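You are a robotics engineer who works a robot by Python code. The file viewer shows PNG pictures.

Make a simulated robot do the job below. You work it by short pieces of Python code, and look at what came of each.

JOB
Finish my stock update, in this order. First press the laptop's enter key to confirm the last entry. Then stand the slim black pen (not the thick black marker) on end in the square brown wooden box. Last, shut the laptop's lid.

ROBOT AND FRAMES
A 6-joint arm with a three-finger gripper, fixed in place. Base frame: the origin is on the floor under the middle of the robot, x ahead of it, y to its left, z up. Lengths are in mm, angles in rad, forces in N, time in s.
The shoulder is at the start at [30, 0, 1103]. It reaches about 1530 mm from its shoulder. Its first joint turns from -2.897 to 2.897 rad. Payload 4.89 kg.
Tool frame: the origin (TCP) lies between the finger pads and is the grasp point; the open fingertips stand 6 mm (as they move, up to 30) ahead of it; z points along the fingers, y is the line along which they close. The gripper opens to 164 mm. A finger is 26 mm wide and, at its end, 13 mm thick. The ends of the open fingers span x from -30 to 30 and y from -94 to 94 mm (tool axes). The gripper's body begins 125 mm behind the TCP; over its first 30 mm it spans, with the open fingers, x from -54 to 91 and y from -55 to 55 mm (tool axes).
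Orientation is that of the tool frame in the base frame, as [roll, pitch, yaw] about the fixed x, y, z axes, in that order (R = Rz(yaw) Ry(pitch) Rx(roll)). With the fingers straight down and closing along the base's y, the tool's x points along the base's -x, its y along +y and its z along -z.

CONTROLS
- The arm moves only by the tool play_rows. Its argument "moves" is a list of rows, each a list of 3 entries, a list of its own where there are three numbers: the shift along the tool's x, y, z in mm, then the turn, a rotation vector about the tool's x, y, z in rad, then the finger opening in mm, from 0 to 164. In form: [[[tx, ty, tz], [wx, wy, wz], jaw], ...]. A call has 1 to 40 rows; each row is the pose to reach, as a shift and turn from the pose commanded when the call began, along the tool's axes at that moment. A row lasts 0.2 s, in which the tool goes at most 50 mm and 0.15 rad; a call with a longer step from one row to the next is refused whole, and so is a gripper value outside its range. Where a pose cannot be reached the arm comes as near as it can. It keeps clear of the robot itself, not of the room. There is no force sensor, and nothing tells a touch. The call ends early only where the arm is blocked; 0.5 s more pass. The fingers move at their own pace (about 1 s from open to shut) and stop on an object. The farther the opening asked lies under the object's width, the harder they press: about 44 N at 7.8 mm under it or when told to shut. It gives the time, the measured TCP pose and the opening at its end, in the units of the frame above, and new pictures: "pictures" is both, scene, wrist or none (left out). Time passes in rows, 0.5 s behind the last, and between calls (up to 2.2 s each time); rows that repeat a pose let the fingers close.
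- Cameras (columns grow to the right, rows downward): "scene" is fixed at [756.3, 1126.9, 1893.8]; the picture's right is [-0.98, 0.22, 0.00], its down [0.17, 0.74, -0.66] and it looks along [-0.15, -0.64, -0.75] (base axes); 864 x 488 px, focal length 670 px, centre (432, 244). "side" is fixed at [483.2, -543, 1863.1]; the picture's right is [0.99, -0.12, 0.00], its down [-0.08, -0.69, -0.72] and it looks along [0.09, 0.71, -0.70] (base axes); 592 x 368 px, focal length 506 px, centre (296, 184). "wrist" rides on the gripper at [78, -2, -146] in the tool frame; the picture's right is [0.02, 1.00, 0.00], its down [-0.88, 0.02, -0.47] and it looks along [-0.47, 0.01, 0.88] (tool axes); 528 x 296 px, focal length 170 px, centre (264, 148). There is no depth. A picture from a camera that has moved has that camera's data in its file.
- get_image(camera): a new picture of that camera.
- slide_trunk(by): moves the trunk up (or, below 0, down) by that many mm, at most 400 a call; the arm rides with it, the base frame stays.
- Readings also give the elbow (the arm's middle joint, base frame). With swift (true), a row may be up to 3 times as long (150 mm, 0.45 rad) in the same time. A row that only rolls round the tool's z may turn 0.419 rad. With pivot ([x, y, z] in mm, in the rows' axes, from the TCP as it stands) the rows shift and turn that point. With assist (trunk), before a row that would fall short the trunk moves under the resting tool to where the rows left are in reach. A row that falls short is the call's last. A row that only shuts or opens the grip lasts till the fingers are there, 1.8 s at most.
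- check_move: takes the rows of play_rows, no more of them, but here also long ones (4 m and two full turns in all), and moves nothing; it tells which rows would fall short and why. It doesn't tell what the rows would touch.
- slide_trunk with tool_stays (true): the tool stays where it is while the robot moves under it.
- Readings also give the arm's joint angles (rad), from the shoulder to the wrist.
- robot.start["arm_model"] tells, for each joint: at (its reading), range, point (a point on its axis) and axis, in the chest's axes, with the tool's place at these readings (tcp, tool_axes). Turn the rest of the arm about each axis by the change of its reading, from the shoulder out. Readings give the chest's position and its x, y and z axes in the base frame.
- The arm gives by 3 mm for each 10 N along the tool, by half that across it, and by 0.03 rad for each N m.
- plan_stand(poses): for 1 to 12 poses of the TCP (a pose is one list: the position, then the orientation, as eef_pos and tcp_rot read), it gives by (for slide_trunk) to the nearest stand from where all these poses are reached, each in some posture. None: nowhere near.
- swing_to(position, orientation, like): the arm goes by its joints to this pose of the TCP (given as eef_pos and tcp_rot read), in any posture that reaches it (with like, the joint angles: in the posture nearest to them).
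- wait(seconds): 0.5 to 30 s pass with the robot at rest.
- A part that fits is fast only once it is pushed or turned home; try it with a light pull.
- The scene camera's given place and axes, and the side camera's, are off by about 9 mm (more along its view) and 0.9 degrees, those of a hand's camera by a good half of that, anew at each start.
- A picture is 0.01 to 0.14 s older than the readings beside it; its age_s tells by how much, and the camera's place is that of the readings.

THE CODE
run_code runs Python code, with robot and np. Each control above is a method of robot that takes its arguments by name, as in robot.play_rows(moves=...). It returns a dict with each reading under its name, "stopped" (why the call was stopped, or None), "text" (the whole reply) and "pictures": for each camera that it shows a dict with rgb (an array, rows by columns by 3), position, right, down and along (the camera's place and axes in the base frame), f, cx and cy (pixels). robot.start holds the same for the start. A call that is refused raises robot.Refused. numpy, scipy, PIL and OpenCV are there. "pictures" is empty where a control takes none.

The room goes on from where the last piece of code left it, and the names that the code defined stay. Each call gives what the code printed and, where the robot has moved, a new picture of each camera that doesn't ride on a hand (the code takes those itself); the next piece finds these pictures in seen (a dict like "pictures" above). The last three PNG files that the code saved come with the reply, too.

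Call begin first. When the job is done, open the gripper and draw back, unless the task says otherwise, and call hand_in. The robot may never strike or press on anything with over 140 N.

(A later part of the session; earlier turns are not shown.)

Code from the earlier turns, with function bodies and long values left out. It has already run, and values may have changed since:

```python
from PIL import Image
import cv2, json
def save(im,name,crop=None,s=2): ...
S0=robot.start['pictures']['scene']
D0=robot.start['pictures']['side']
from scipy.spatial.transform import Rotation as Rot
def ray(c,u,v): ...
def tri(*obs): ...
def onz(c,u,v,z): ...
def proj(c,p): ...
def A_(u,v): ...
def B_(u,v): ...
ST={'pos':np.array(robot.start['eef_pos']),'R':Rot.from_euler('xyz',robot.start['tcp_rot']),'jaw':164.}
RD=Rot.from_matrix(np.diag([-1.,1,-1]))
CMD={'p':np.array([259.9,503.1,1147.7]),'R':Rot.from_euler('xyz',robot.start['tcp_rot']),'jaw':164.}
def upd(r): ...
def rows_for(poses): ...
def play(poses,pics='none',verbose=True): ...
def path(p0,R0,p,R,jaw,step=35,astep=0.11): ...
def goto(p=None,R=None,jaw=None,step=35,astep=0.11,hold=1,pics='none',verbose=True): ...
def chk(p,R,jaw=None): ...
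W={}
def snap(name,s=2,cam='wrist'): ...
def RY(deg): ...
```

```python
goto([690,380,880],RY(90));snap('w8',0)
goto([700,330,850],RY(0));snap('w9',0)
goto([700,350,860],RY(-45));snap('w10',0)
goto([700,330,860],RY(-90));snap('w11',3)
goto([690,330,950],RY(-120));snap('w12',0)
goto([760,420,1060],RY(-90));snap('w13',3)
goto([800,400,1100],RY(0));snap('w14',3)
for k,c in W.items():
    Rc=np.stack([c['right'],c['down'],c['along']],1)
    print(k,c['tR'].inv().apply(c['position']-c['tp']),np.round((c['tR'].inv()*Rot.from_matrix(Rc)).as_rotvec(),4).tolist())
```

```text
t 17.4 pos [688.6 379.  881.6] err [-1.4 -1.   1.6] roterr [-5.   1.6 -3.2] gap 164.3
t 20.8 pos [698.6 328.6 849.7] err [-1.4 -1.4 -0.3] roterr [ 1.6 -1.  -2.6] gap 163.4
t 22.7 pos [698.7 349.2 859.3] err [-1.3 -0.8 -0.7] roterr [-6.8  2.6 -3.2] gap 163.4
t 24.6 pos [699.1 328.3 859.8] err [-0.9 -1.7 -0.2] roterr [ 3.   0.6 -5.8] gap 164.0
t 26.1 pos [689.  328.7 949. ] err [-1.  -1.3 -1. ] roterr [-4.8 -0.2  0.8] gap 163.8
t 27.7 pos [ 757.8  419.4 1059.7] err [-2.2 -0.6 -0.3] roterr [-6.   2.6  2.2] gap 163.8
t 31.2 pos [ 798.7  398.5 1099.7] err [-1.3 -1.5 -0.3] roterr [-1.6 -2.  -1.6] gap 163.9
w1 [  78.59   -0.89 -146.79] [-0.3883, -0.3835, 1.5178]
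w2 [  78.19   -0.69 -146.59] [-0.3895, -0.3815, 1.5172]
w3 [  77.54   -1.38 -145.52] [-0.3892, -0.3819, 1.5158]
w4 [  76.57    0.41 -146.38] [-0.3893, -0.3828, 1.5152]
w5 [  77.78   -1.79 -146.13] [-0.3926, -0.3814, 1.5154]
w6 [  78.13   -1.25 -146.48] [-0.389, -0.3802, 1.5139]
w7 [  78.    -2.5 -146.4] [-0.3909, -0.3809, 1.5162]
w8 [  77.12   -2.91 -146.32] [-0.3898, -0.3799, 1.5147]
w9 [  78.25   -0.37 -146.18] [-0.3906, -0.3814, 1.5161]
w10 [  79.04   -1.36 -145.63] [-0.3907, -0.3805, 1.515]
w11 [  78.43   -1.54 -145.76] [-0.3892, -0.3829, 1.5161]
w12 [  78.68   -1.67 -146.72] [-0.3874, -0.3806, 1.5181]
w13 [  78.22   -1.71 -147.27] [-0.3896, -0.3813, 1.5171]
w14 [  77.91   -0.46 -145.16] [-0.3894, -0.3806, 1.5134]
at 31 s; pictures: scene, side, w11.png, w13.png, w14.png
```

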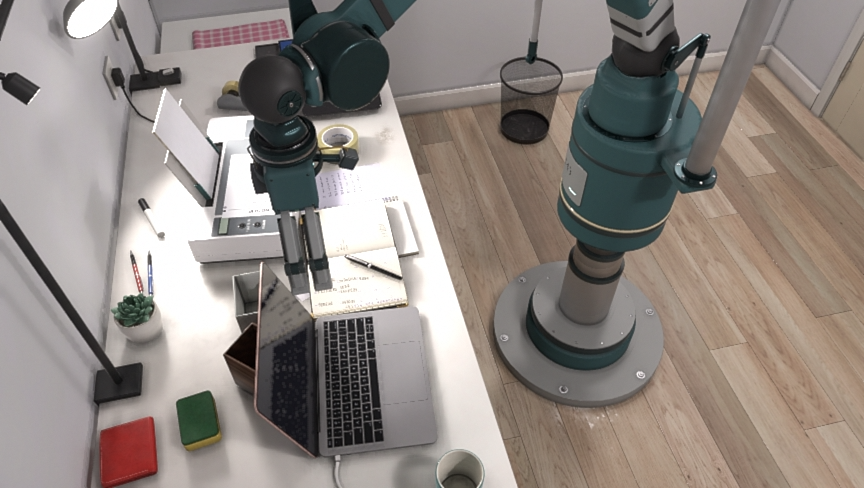

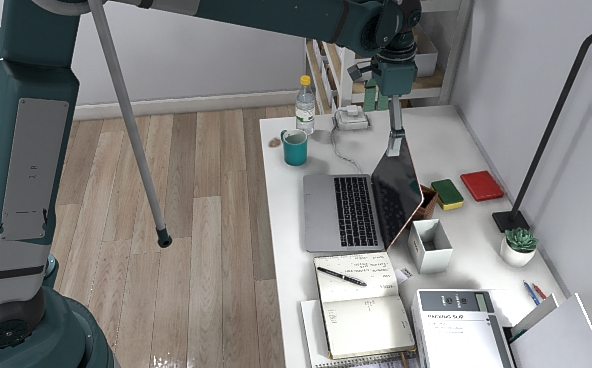

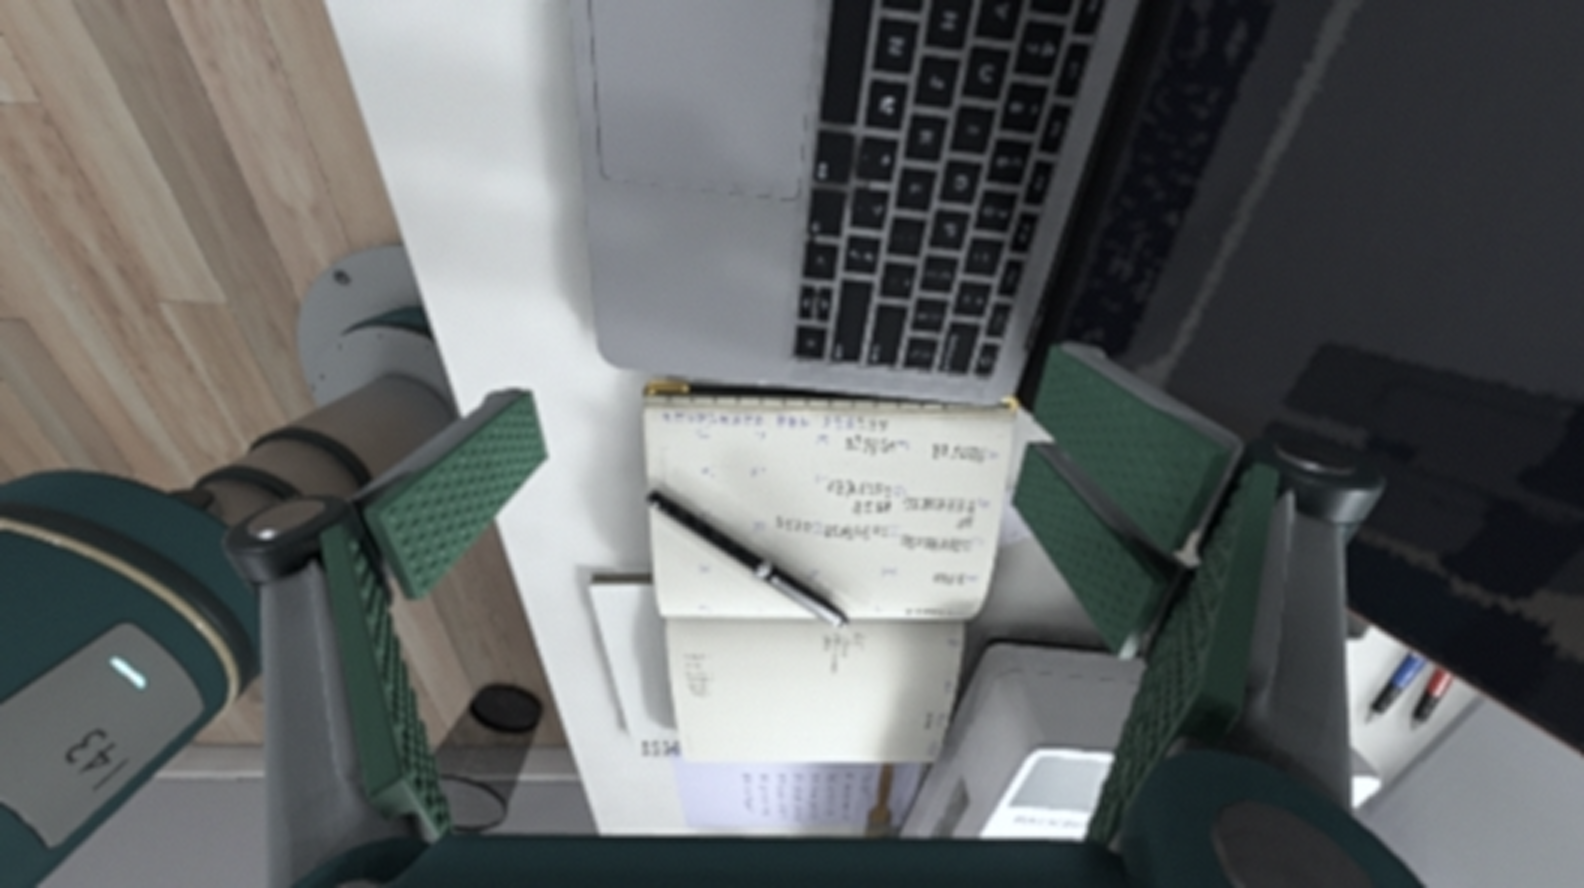

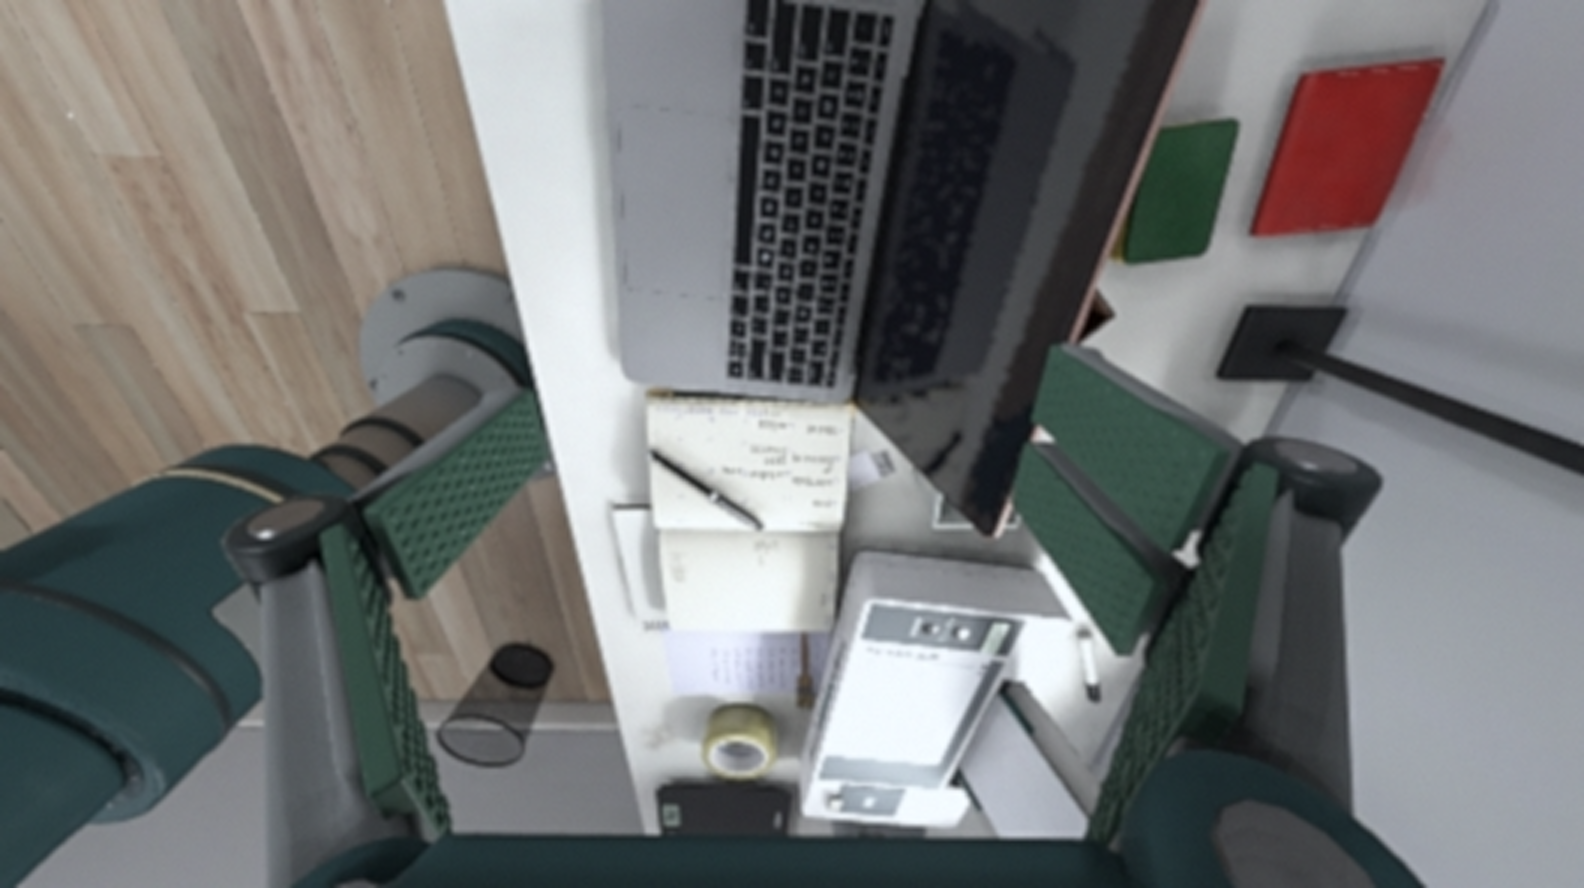

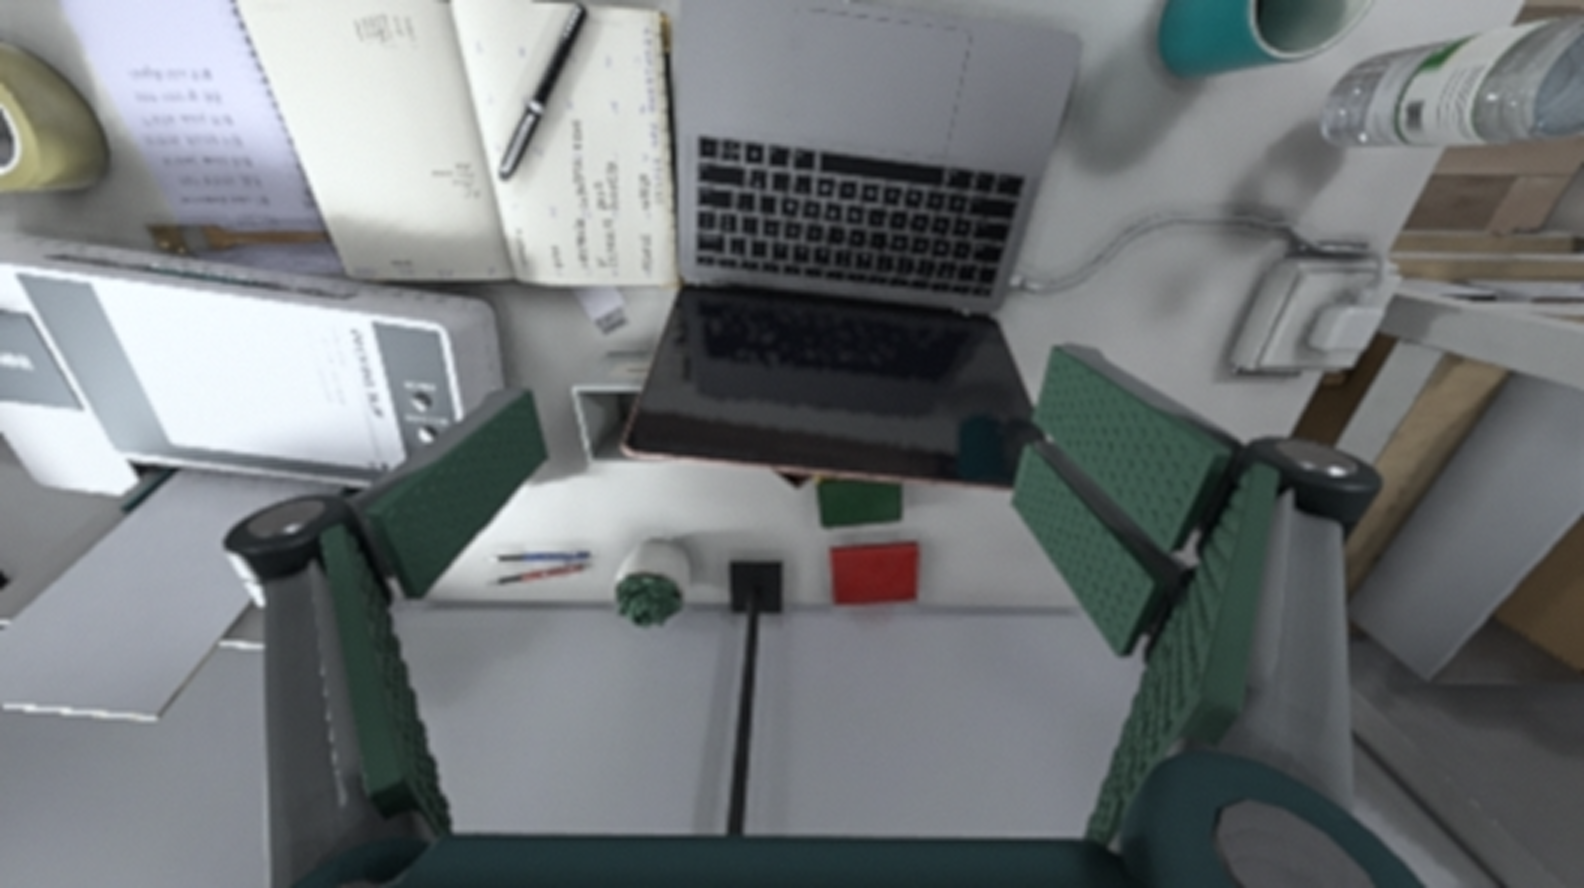

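```python
def projN(c,P):
    q=P-c['position'];z=q@c['along']
    return np.stack([c['cx']+c['f']*(q@c['right'])/z,c['cy']+c['f']*(q@c['down'])/z],-1)
def ortho(c,x0,x1,y0,y1,z,res=0.5):
    # image: up=+x, left=+y
    xs=np.arange(x1,x0,-res);ys=np.arange(y1,y0,-res)
    X,Y=np.meshgrid(xs,ys,indexing='ij');Z=z(X,Y) if callable(z) else np.full_like(X,z,dtype=float)
    uv=(projN(c,np.stack([X,Y,Z],-1))-0.5).astype(np.float32)
    return cv2.remap(c['rgb'],uv[...,0],uv[...,1],cv2.INTER_CUBIC)
ks=['w2','w3','w4','w5','w6','w7','w8','w9','w10','w11','w12','w14']
ims=[]
for k in ks:
    im=ortho(W[k],680.,850.,280.,480.,758.,0.5).copy()
    for g in range(0,400,40): im[:,g]=(im[:,g]*0.5+np.array([127,0,0])).astype(np.uint8)
    for g in range(0,340,40): im[g]=(im[g]*0.5+np.array([127,0,0])).astype(np.uint8)
    cv2.putText(im,k,(5,20),0,0.7,(255,255,0),2);ims.append(im)
Image.fromarray(np.vstack([np.hstack(ims[i:i+4]) for i in (0,4,8)])).save('o.png')
```

```text
at 31 s; pictures: o.png
```

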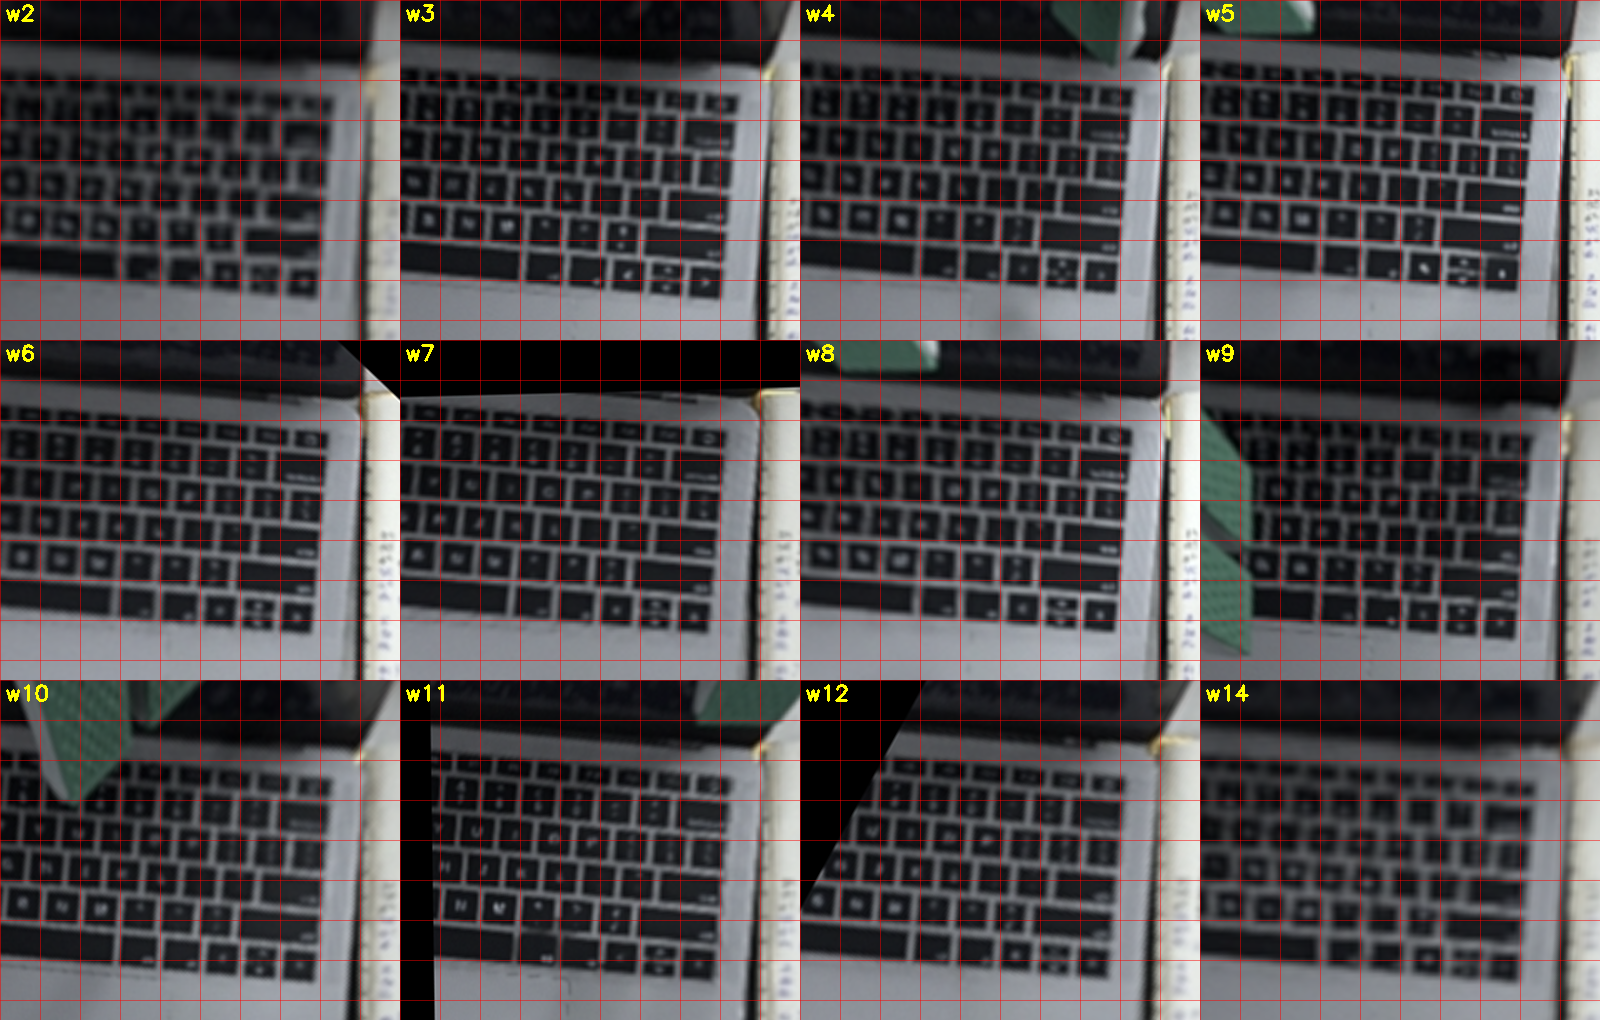

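```python
from scipy.optimize import least_squares
# gripper mask (open) in the wrist picture
gm=np.zeros((296,528),np.uint8)
for poly in ([(215,540),(240,500),(340,485),(490,380),(540,380),(560,465),(420,610),(460,825),(1080,825),(1110,665),(1000,500),(1045,335),(1100,335),(1245,425),(1340,430),(1395,480),(1360,560),(1365,810),(1440,888),(255,888),(250,590)],):
    cv2.fillPoly(gm,[np.round(np.array(poly)/3).astype(np.int32)],255)
def ortho_m(c,x0,x1,y0,y1,z,res=0.5,wrist=True):
    im=ortho(c,x0,x1,y0,y1,z,res)
    m=np.repeat((255-gm if wrist else np.full(c['rgb'].shape[:2],255,np.uint8))[...,None],3,2)
    mm=ortho({**c,'rgb':m},x0,x1,y0,y1,z,res)[...,0]>200
    g=np.log(cv2.cvtColor(im,cv2.COLOR_RGB2GRAY).astype(np.float32)+30)
    g=cv2.GaussianBlur(g,(0,0),1.5)-cv2.GaussianBlur(g,(0,0),10)
    return g,mm
def match(ref,c,P,h=20,s=7,wrist=True,res=0.5):
    a,ma=ortho_m(ref,P[0]-h,P[0]+h,P[1]-h,P[1]+h,P[2],res)
    b,mb=ortho_m(c,P[0]-h-s,P[0]+h+s,P[1]-h-s,P[1]+h+s,P[2],res,wrist)
    if not ma.all() or mb.mean()<0.99: return None
    r=cv2.matchTemplate(b,a,cv2.TM_CCOEFF_NORMED);i,j=np.unravel_index(r.argmax(),r.shape)
    if i in(0,r.shape[0]-1) or j in(0,r.shape[1]-1) or r[i,j]<0.65: return None
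    di=0.5*(r[i-1,j]-r[i+1,j])/(r[i-1,j]-2*r[i,j]+r[i+1,j]);dj=0.5*(r[i,j-1]-r[i,j+1])/(r[i,j-1]-2*r[i,j]+r[i,j+1])
    Q=np.array([P[0]-((i+di)*res-s),P[1]-((j+dj)*res-s),P[2]])
    return proj(c,Q),r[i,j]
PTS=[];OBS=[]
for y in range(330,600,35):
    for x in (722,755,788):
        P=np.array([x+(y-330)*0.09,y,758.])
        ref=W['w3'] if y<440 else W['w7']
        if y>=440 and x==788: ref=W['w8']
        o=[]
        for k,c in W.items():
            m=match(ref,c,P)
            if m: o.append((len(PTS),k,m[0]))
        if len(o)>=4: PTS.append(P);OBS+=o
print(len(PTS),len(OBS))
KS=list(W.keys())
def corr(c,he,d=np.zeros(6)):
    Rc=np.stack([c['right'],c['down'],c['along']],1)
    Rn=Rot.from_rotvec(d[3:6]).as_matrix()@Rc@Rot.from_rotvec(he[3:6]).as_matrix()
    return {**c,'position':c['position']+Rc@he[:3]+d[:3],'right':Rn[:,0],'down':Rn[:,1],'along':Rn[:,2],'f':c['f']*(1+(he[6] if len(he)>6 else 0))}
def resid(x):
    he=x[:7];d=x[7:7+6*len(KS)].reshape(-1,6);P=x[7+6*len(KS):].reshape(-1,3)
    cs={k:corr(W[k],he,d[i]) for i,k in enumerate(KS)}
    r=[(proj(cs[k],P[i])-uv)/0.2 for i,k,uv in OBS]
    return np.concatenate(r+[he[:3]/4,he[3:6]/0.007,he[6:]/0.002,(d[:,:3]/0.6).ravel(),(d[:,3:]/0.002).ravel()])
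x0=np.concatenate([np.zeros(7+6*len(KS)),np.array(PTS).ravel()])
sol=least_squares(resid,x0,loss='soft_l1',x_scale='jac',max_nfev=40)
HE=sol.x[:7];print(HE[:3],HE[3:]*1000)
cov=np.linalg.inv(sol.jac.T@sol.jac);sd=np.sqrt(np.diag(cov));print('sd',sd[:3],sd[3:7]*1000)
print(np.sqrt(np.mean(sol.fun[:2*len(OBS)]**2))*0.2)
DD=sol.x[7:7+6*len(KS)].reshape(-1,6);print(DD*[1,1,1,1000,1000,1000])
PP=sol.x[7+6*len(KS):].reshape(-1,3);print(PP);print(sd[-3:])
```

```text
24 232
[2.68 0.8  0.43] [-4.25 -2.73  3.09 -0.84]
sd [0.51 1.98 3.57] [1.54 2.59 4.54 1.92]
0.1615591960290203
[[ 0.01  0.01  0.07  0.49 -0.35 -0.72]
 [-0.26  0.15  0.01  0.65  1.03  0.25]
 [-0.01  0.57  0.24  1.19 -0.27  0.81]
 [-0.34 -1.13 -0.07 -1.75  0.76  0.52]
 [-0.19  0.49 -0.32  0.09  0.49  0.38]
 [ 0.49  0.03  0.21  0.44 -1.39 -1.26]
 [-0.39 -0.1  -0.05  0.11  1.21  0.55]
 [ 0.03 -0.13 -0.42 -0.4  -0.1  -0.66]
 [ 0.37 -0.56  0.15 -0.99 -1.03 -1.01]
 [ 0.5  -0.16  0.19 -1.68 -0.54 -0.47]
 [-0.2   0.53  0.11  1.05  0.39  0.87]
 [-0.09 -0.09 -0.02 -0.38  0.38  0.47]
 [ 0.12 -0.   -0.59  0.58 -0.63  0.34]
 [ 0.1   0.05  0.27  0.45 -0.62 -0.62]]
[[722.78 333.8  762.49]
 [755.33 333.62 762.57]
 [787.76 333.4  762.72]
 [726.03 368.18 762.44]
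 [758.62 368.08 762.45]
 [791.02 367.9  762.6 ]
 [729.22 402.58 762.53]
 [761.7  402.52 762.63]
 [794.23 402.42 762.66]
 [732.3  437.17 762.55]
 [764.89 437.02 762.62]
 [797.45 437.   762.6 ]
 [732.49 465.98 762.44]
 [765.11 465.64 762.68]
 [797.55 468.79 762.42]
 [735.69 500.36 762.55]
 [768.43 500.23 762.38]
 [801.02 503.28 762.37]
 [739.01 535.01 762.36]
 [771.66 534.78 762.4 ]
 [804.33 538.   762.22]
 [742.13 569.69 762.36]
 [774.79 569.   762.54]
 [807.41 572.7  762.84]]
[1.23 1.11 4.22]
at 31 s; pictures: none, as the robot has not moved
```

```python
print('lamp base',tri((S0,118,378),(D0,512,218)))
pb=tri((S0,118,378),(D0,512,218))[0]
for z in (1000,1100,1200,1300,1400): print(z,proj(S0,[pb[0],pb[1],z]),proj(D0,[pb[0],pb[1],z]))
def RT(yaw,ax,deg): return Rot.from_rotvec(np.array(ax,float)*np.radians(deg))*RY(yaw)
goto([700,380,950],RY(0))
goto([730,380,860],RT(0,[1,0,0],30));snap('w15',0)
goto([730,380,860],RT(0,[1,0,0],-30));snap('w16',0)
goto([700,380,850],RT(0,[0,1,0],-30));snap('w17',2)
goto([680,380,900],RT(0,[0,1,0],20));snap('w18',2)
goto([680,380,900],RY(0))
```

```text
lamp base (array([1210.48,  359.29,  766.21]), array([14.25, 14.25]))
1000 [ 58.51 304.  ] [533.18 158.77]
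1100 [ 31.02 265.43] [546.52 128.02]
1200 [ -0.84 220.72] [561.46  93.61]
1300 [-38.2  168.29] [578.3   54.83]
1400 [-82.62 105.96] [597.42  10.8 ]
t 32.8 pos [697.4 379.7 948.9] err [-2.6 -0.3 -1.1] roterr [ 0.6 -7.  -0.6] gap 163.8
t 34.3 pos [729.5 378.9 859.4] err [-0.5 -1.1 -0.6] roterr [ 3.  -0.  -1.6] gap 163.9
t 36.7 pos [729.6 379.3 859. ] err [-0.4 -0.7 -1. ] roterr [-1.  -4.  -1.6] gap 163.6
t 38.6 pos [700.8 380.2 849.1] err [ 0.8  0.2 -0.9] roterr [-4.8 -4.4 -1.2] gap 163.6
t 40.6 pos [679.6 377.7 900.4] err [-0.4 -2.3  0.4] roterr [ 2.4 -4.1 -1.3] gap 163.6
t 41.8 pos [679.  379.4 900.5] err [-1.  -0.6  0.5] roterr [ 2.6 -1.  -6.6] gap 163.6
at 42 s; pictures: scene, side, w17.png, w18.png
```

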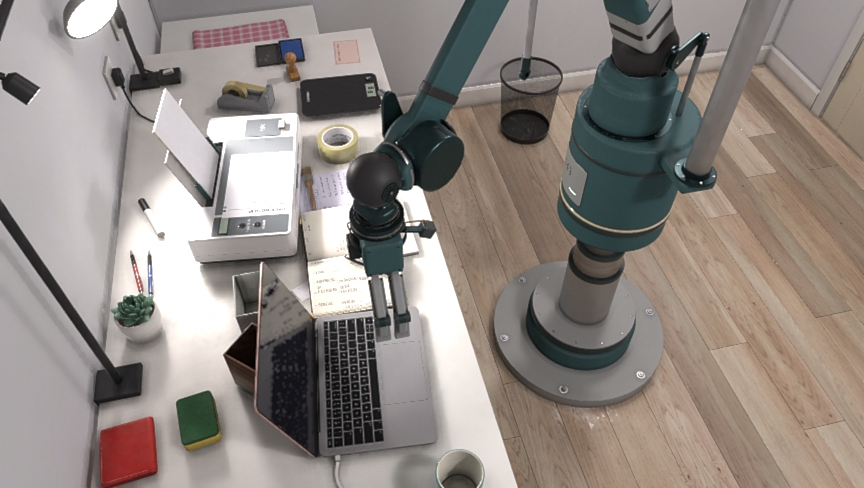

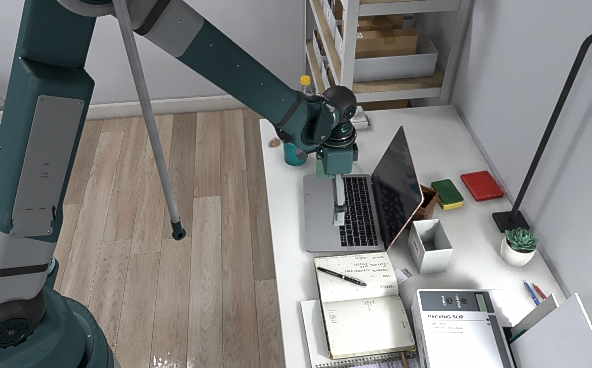

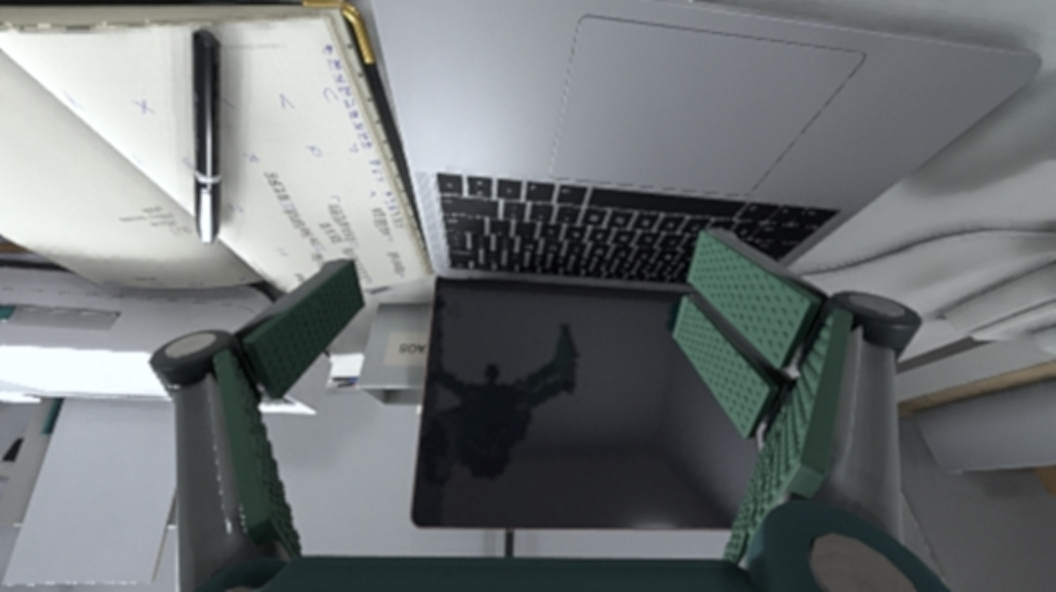

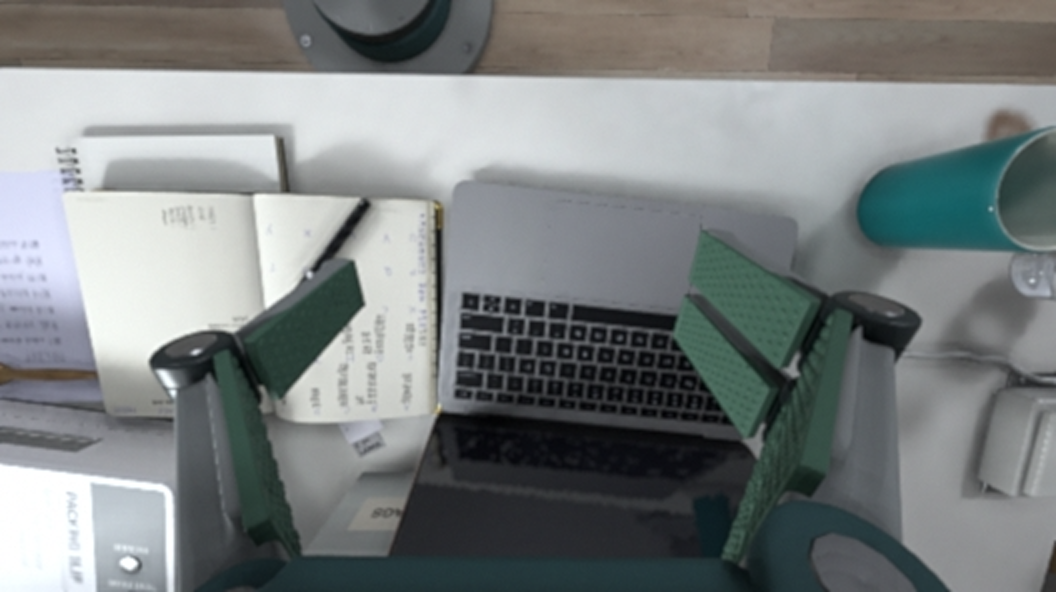

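```python
CW={k:corr(W[k],HE,DD[i]) for i,k in enumerate(KS)}
for k in W:
    if k not in CW: CW[k]=corr(W[k],HE)
PTS=[];OBS=[]
for y in range(335,600,35):
    for x in (722,755,788):
        P=np.array([x+(y-330)*0.09,y,762.5])
        ref=CW['w3'] if y<440 else CW['w7']
        if y>=440 and x==788: ref=CW['w8']
        o=[]
        for k,c in CW.items():
            m=match(ref,c,P)
            if m: o.append((len(PTS),k,m[0]))
        if len(o)>=4: PTS.append(P);OBS+=o
KS=list(W.keys())
print({k:sum(o[1]==k for o in OBS) for k in KS})
x0=np.concatenate([HE,np.zeros(6*len(KS)),np.array(PTS).ravel()])
sol=least_squares(resid,x0,loss='soft_l1',x_scale='jac',max_nfev=40)
HE=sol.x[:7];print(HE[:3],HE[3:]*1000)
cov=np.linalg.inv(sol.jac.T@sol.jac);sd=np.sqrt(np.diag(cov));print('sd',sd[:3],sd[3:7]*1000,sd[-3:])
print(np.sqrt(np.mean(sol.fun[:2*len(OBS)]**2))*0.2)
DD=sol.x[7:7+6*len(KS)].reshape(-1,6)
PP=sol.x[7+6*len(KS):].reshape(-1,3);print(PP[:6],PP[:,2].mean())
CW={k:corr(W[k],HE,DD[i]) for i,k in enumerate(KS)}
ZK=PP[:,2].mean()
def grid(im,x0,x1,y0,y1,res,st=10):
    im=np.ascontiguousarray(im).astype(np.uint8)
    for x in range(int(np.ceil(x0/st))*st,int(x1),st):
        r=int(round((x1-x)/res));cv2.line(im,(0,r),(14,r),(255,0,0),1);cv2.putText(im,str(x),(16,r+4),0,0.4,(255,0,0),1)
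        for y in range(int(np.ceil(y0/st))*st,int(y1),st): cv2.circle(im,(int(round((y1-y)/res)),r),1,(255,0,0),-1)
    for y in range(int(np.ceil(y0/st))*st,int(y1),st):
        cc=int(round((y1-y)/res));cv2.putText(im,str(y),(cc-12,12),0,0.4,(255,0,0),1)
    return im
bb=(690.,840.,290.,430.)
im=np.mean([ortho(CW[k],*bb,ZK,0.15) for k in ('w3','w4','w5','w6','w7','w8','w11','w15','w16')],0)
Image.fromarray(grid(np.clip(im*1.4,0,255),*bb,0.15)).save('o.png')
```

```text
{'w1': 16, 'w2': 15, 'w3': 12, 'w4': 23, 'w5': 22, 'w6': 12, 'w7': 18, 'w8': 22, 'w9': 9, 'w10': 16, 'w11': 9, 'w12': 10, 'w13': 21, 'w14': 24, 'w15': 21, 'w16': 9, 'w17': 14, 'w18': 16}
[ 2.46  1.11 -0.27] [-4.86 -2.16  3.29 -1.47]
sd [0.42 0.61 0.98] [1.38 1.88 3.2  2.1 ] [0.95 1.   1.27]
0.04609350343190577
[[722.38 335.06 763.88]
 [755.36 334.99 763.9 ]
 [788.2  334.87 764.05]
 [725.56 369.97 763.98]
 [758.59 369.96 763.82]
 [791.41 369.92 763.9 ]] 764.0457630123377
at 42 s; pictures: o.png
```

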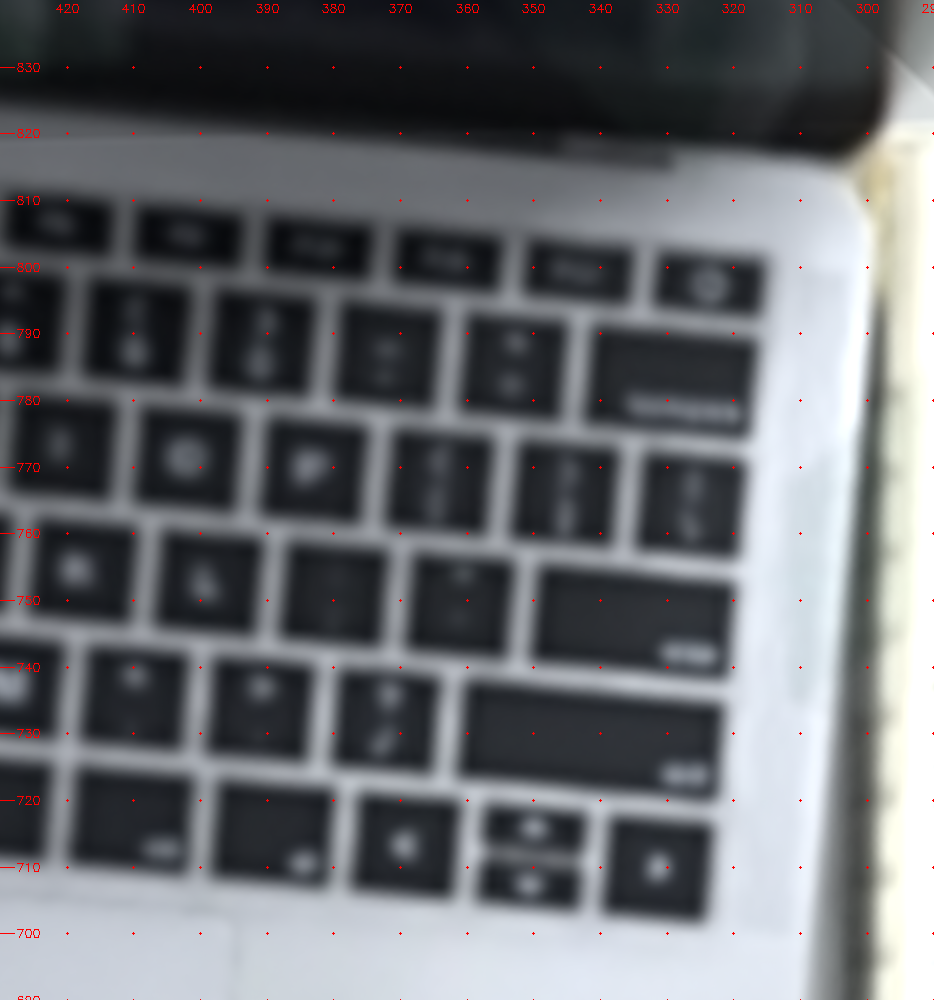

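```python
# mean camera in the tool frame
ps=np.array([c['tR'].inv().apply(c['position']-c['tp']) for c in W.values()])
rs=Rot.from_matrix([ (c['tR'].inv().as_matrix()@np.stack([c['right'],c['down'],c['along']],1)) for c in W.values()]).mean().as_matrix()
CT=corr({'position':ps.mean(0),'right':rs[:,0],'down':rs[:,1],'along':rs[:,2],'f':W['w1']['f'],'cx':264.,'cy':148.},HE)
print(CT)
def ony(c,u,v,y):
    o,d=ray(c,u,v);return o+d*(y-o[1])/d[1]
for u,v,y in [(531,392,-82),(548,455,-82),(415,598,-82),(378,512,-82),(1056,347,82),(1034,415,82),(1028,445,82),(1013,500,82),(1120,655,82),(490,395,-94)]:
    print(ony(CT,u/3,v/3,y))
im=np.median([c['rgb'] for c in W.values()],0).astype(np.uint8)
big=cv2.resize(im,None,fx=10,fy=10,interpolation=cv2.INTER_CUBIC)
for P in [(13,-82,6),(-13,-82,6),(13,-95,6),(-13,-95,6)]:
    uv=proj(CT,P)*10;cv2.circle(big,(int(uv[0]),int(uv[1])),4,(255,0,0),-1)
Image.fromarray(big[1100:2200,700:2000]).save('a.png')
save(seen['scene'],'b.png',(330,190,450,350),6)
```

```text
{'position': array([  77.14,    1.21, -147.09]), 'right': array([0.02, 1.  , 0.  ]), 'down': array([-0.88,  0.01, -0.48]), 'along': array([-0.48,  0.01,  0.88]), 'f': np.float64(169.74926661369273), 'cx': 264.0, 'cy': 148.0}
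[ 11.98 -82.     5.34]
[-12.   -82.     6.29]
[ -9.22 -82.   -63.19]
[ 14.1  -82.   -62.69]
[30.58 82.    2.61]
[ 6.82 82.    4.72]
[-3.71 82.    3.41]
[-26.17  82.     3.46]
[-24.87  82.   -63.49]
[ 11.74 -94.     2.95]
at 42 s; pictures: a.png, b.png
```

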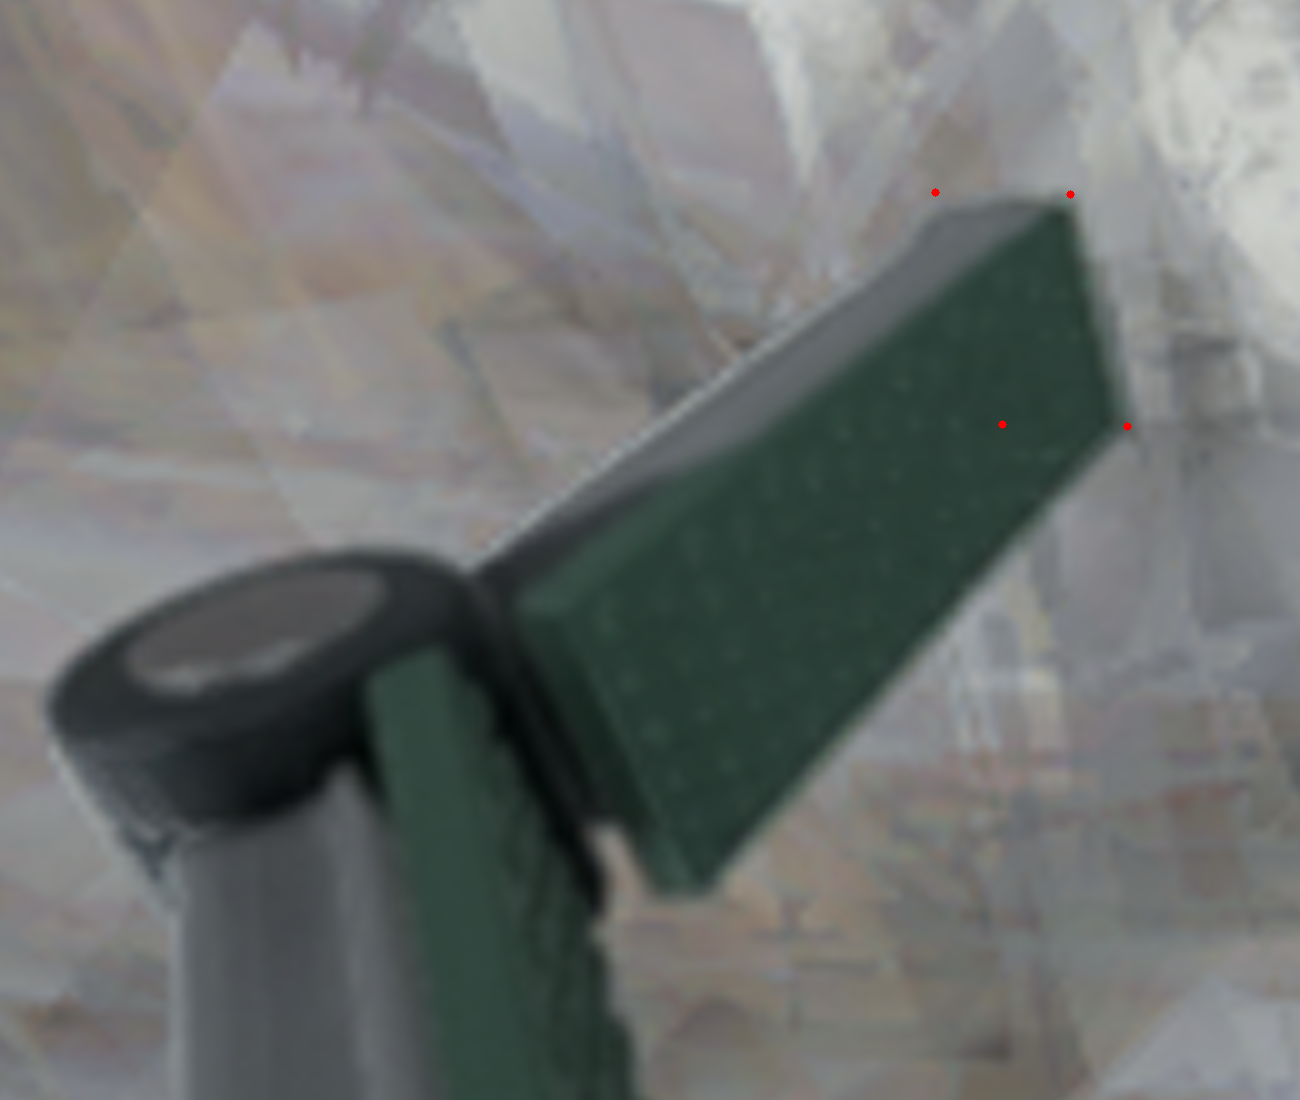

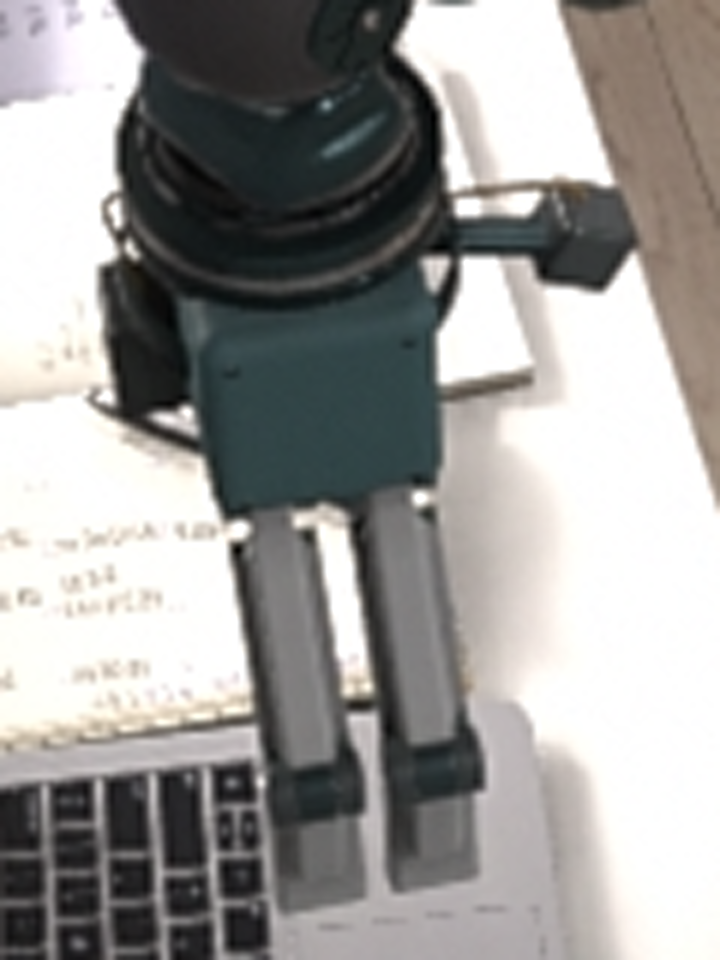

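```python
RK=Rot.from_euler('z',-5.5,degrees=True)*Rot.from_euler('x',12,degrees=True)*Rot.from_euler('y',-25,degrees=True)*RD
CK=np.array([12.5,-91,5.5]);KEY=np.array([745.8,334.5,764.])
def kp(h): return KEY+[0,0,h]-RK.apply(CK)
for P in [(13,-94,6),(13,-82,6),(-13,-94,6),(-13,-82,6),(30,82,6),(30,94,6),(100,0,-146),(20,-110,-65)]:
    print(P,kp(0)+RK.apply(P))
goto(kp(70),RK);goto(kp(15),RK,step=15)
c=snap('k1',0);CW['k1']=corr(c,HE)
def mark(c,pts,name,crop=None,s=4):
    big=cv2.resize(c['rgb'],None,fx=s,fy=s,interpolation=cv2.INTER_CUBIC)
    for P in pts:
        uv=proj(c,P)*s;cv2.circle(big,(int(round(uv[0])),int(round(uv[1]))),3,(255,0,0),-1)
    if crop: big=big[crop[1]*s:crop[3]*s,crop[0]*s:crop[2]*s]
    Image.fromarray(big).save(name)
mark(CW['k1'],[KEY,KEY+[0,0,15],KEY+[0,0,7]],'a.png',(110,80,270,200),8)
save(c,'b.png',None,2)
```

```text
(13, -94, 6) [745.29 331.74 762.73]
(13, -82, 6) [746.42 343.42 765.22]
(-13, -94, 6) [768.53 327.21 773.47]
(-13, -82, 6) [769.65 338.89 775.97]
(30, 82, 6) [746.6  506.06 792.29]
(30, 94, 6) [747.72 517.75 794.79]
(100, 0, -146) [609.66 416.08 881.05]
(20, -110, -65) [706.39 306.94 819.45]
t 43.4 pos [761.9 419.7 865.7] err [-1.19 -0.41  2.74] roterr [-3.9  3.  -1.9] gap 163.6
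t 44.6 pos [761.8 418.1 808.4] err [-1.29 -2.01  0.44] roterr [-2.8 -1.3 -1.1] gap 163.6
at 45 s; pictures: scene, side, a.png, b.png
```

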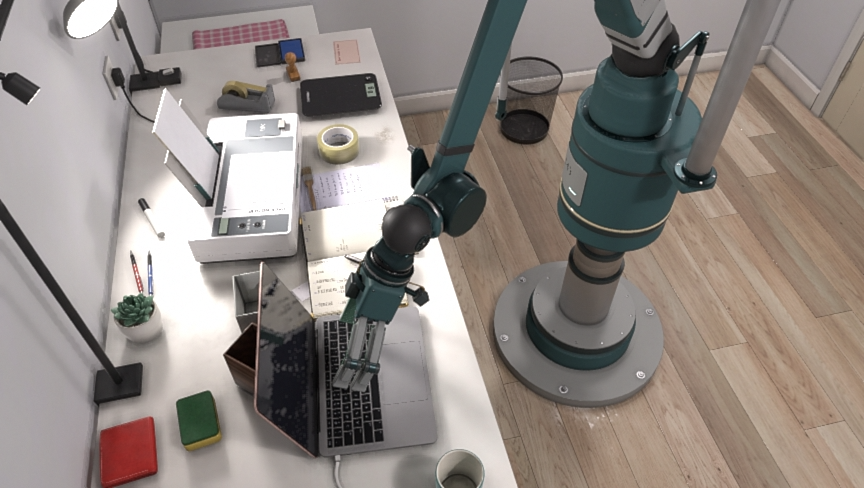

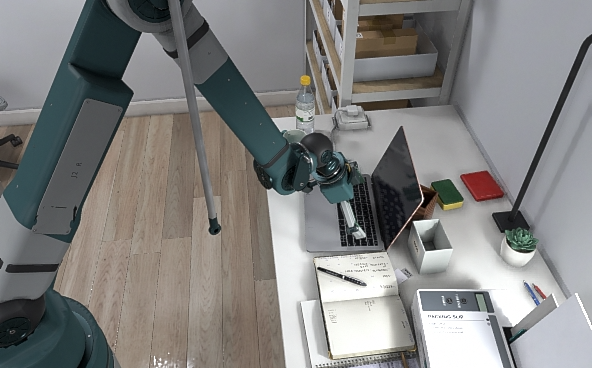

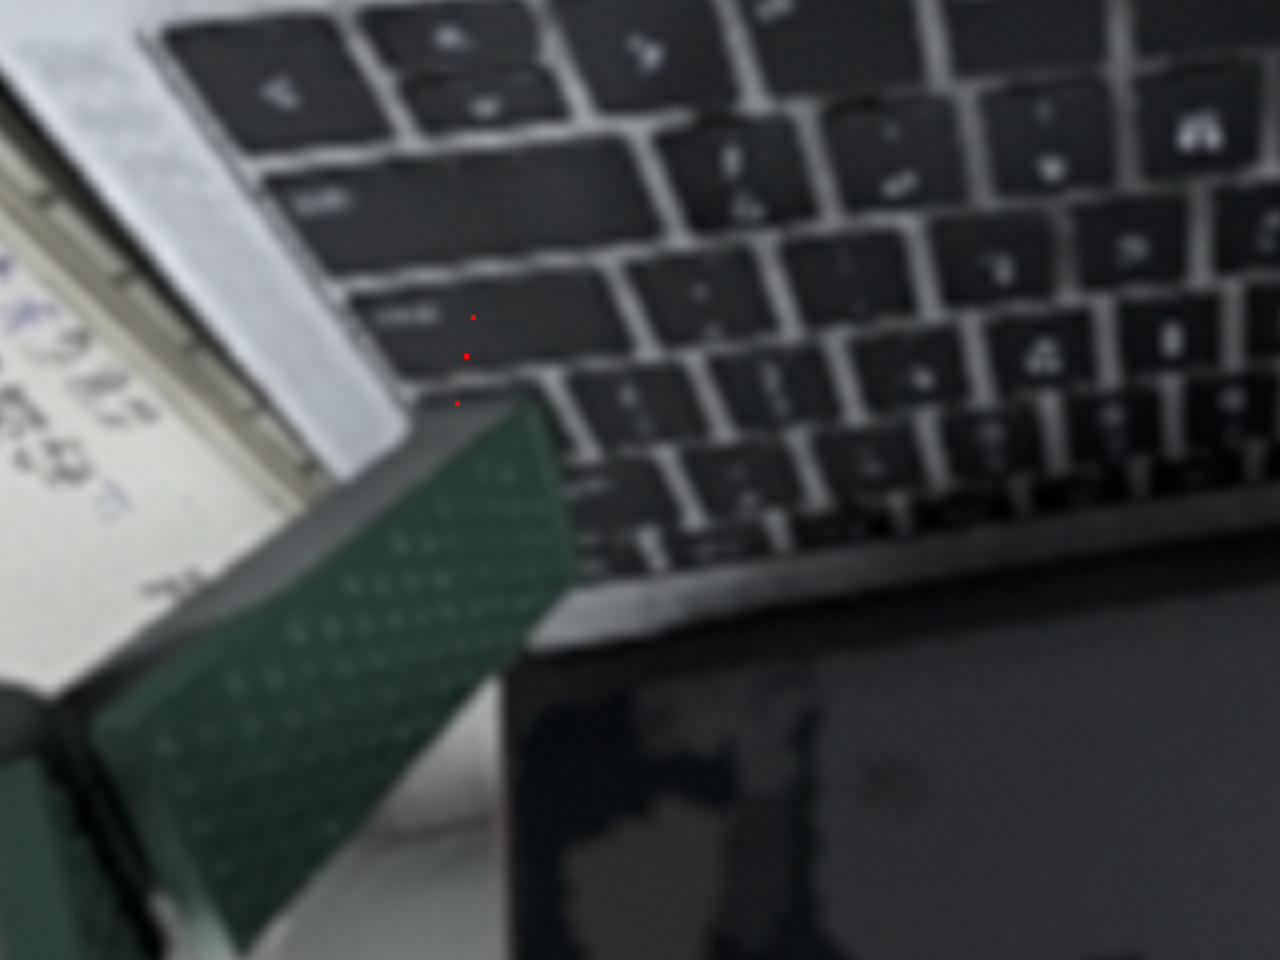

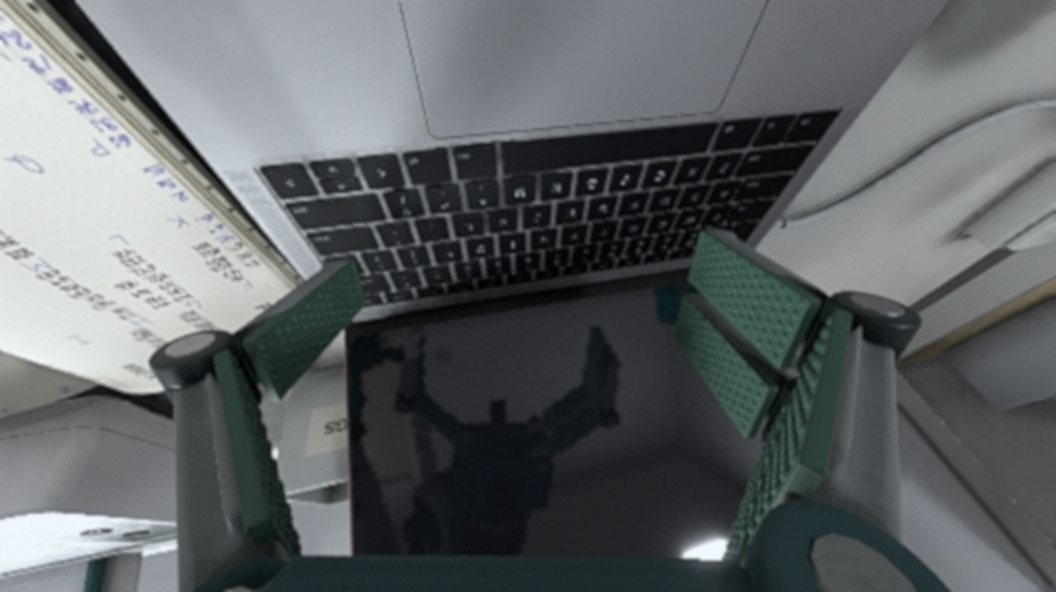

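```python
def cmat(c): return np.stack([c['right'],c['down'],c['along']],1)
def tool2world(c,P): return c['position']+cmat(c)@(np.linalg.inv(cmat(CT))@(np.array(P,float)-CT['position']))
def localize(c,refs,pts,h=12,s=5):
    c0=corr(c,HE);o=[]
    for P in pts:
        for ref in refs:
            m=match(ref,c0,P,h,s)
            if m: o.append((P,m[0]));break
    def f(d):
        cc=corr(c,HE,d);return np.concatenate([(proj(cc,P)-uv)/0.15 for P,uv in o]+[d[:3]/1.5,d[3:]/0.004])
    s_=least_squares(f,np.zeros(6),loss='soft_l1',x_scale=[1,1,1,.003,.003,.003])
    return corr(c,HE,s_.x),len(o),np.sqrt(np.mean(s_.fun[:-6]**2))*0.15
KP=[np.array([x+(y-330)*0.096,y,ZK]) for y in range(335,560,20) for x in (712,728,745,762,780)]
CW['k1'],n,e=localize(W['k1'],[CW['w3'],CW['w7'],CW['w8']],KP);print(n,e,tool2world(CW['k1'],CK))
KEY=np.array([746.5,335.,764.])
goto(kp(4),RK,step=5,hold=2)
c=snap('k2',0);CW['k2'],n,e=localize(c,[CW['k1']],KP);print(n,e,tool2world(CW['k2'],CK),ST['pos']+ST['R'].apply(CK))
mark(CW['k2'],[KEY],'a.png',(110,80,270,200),8)
```

```text
53 0.2318805662802913 [744.62 333.84 778.83]
t 45.7 pos [761.6 420.  797.2] err [-2.19 -0.61  0.24] roterr [-2.6 -0.3 -2.1] gap 163.6
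48 0.18576417979305962 [745.56 334.68 768.14] [744.14 334.35 768.46]
at 46 s; pictures: scene, side, a.png
```

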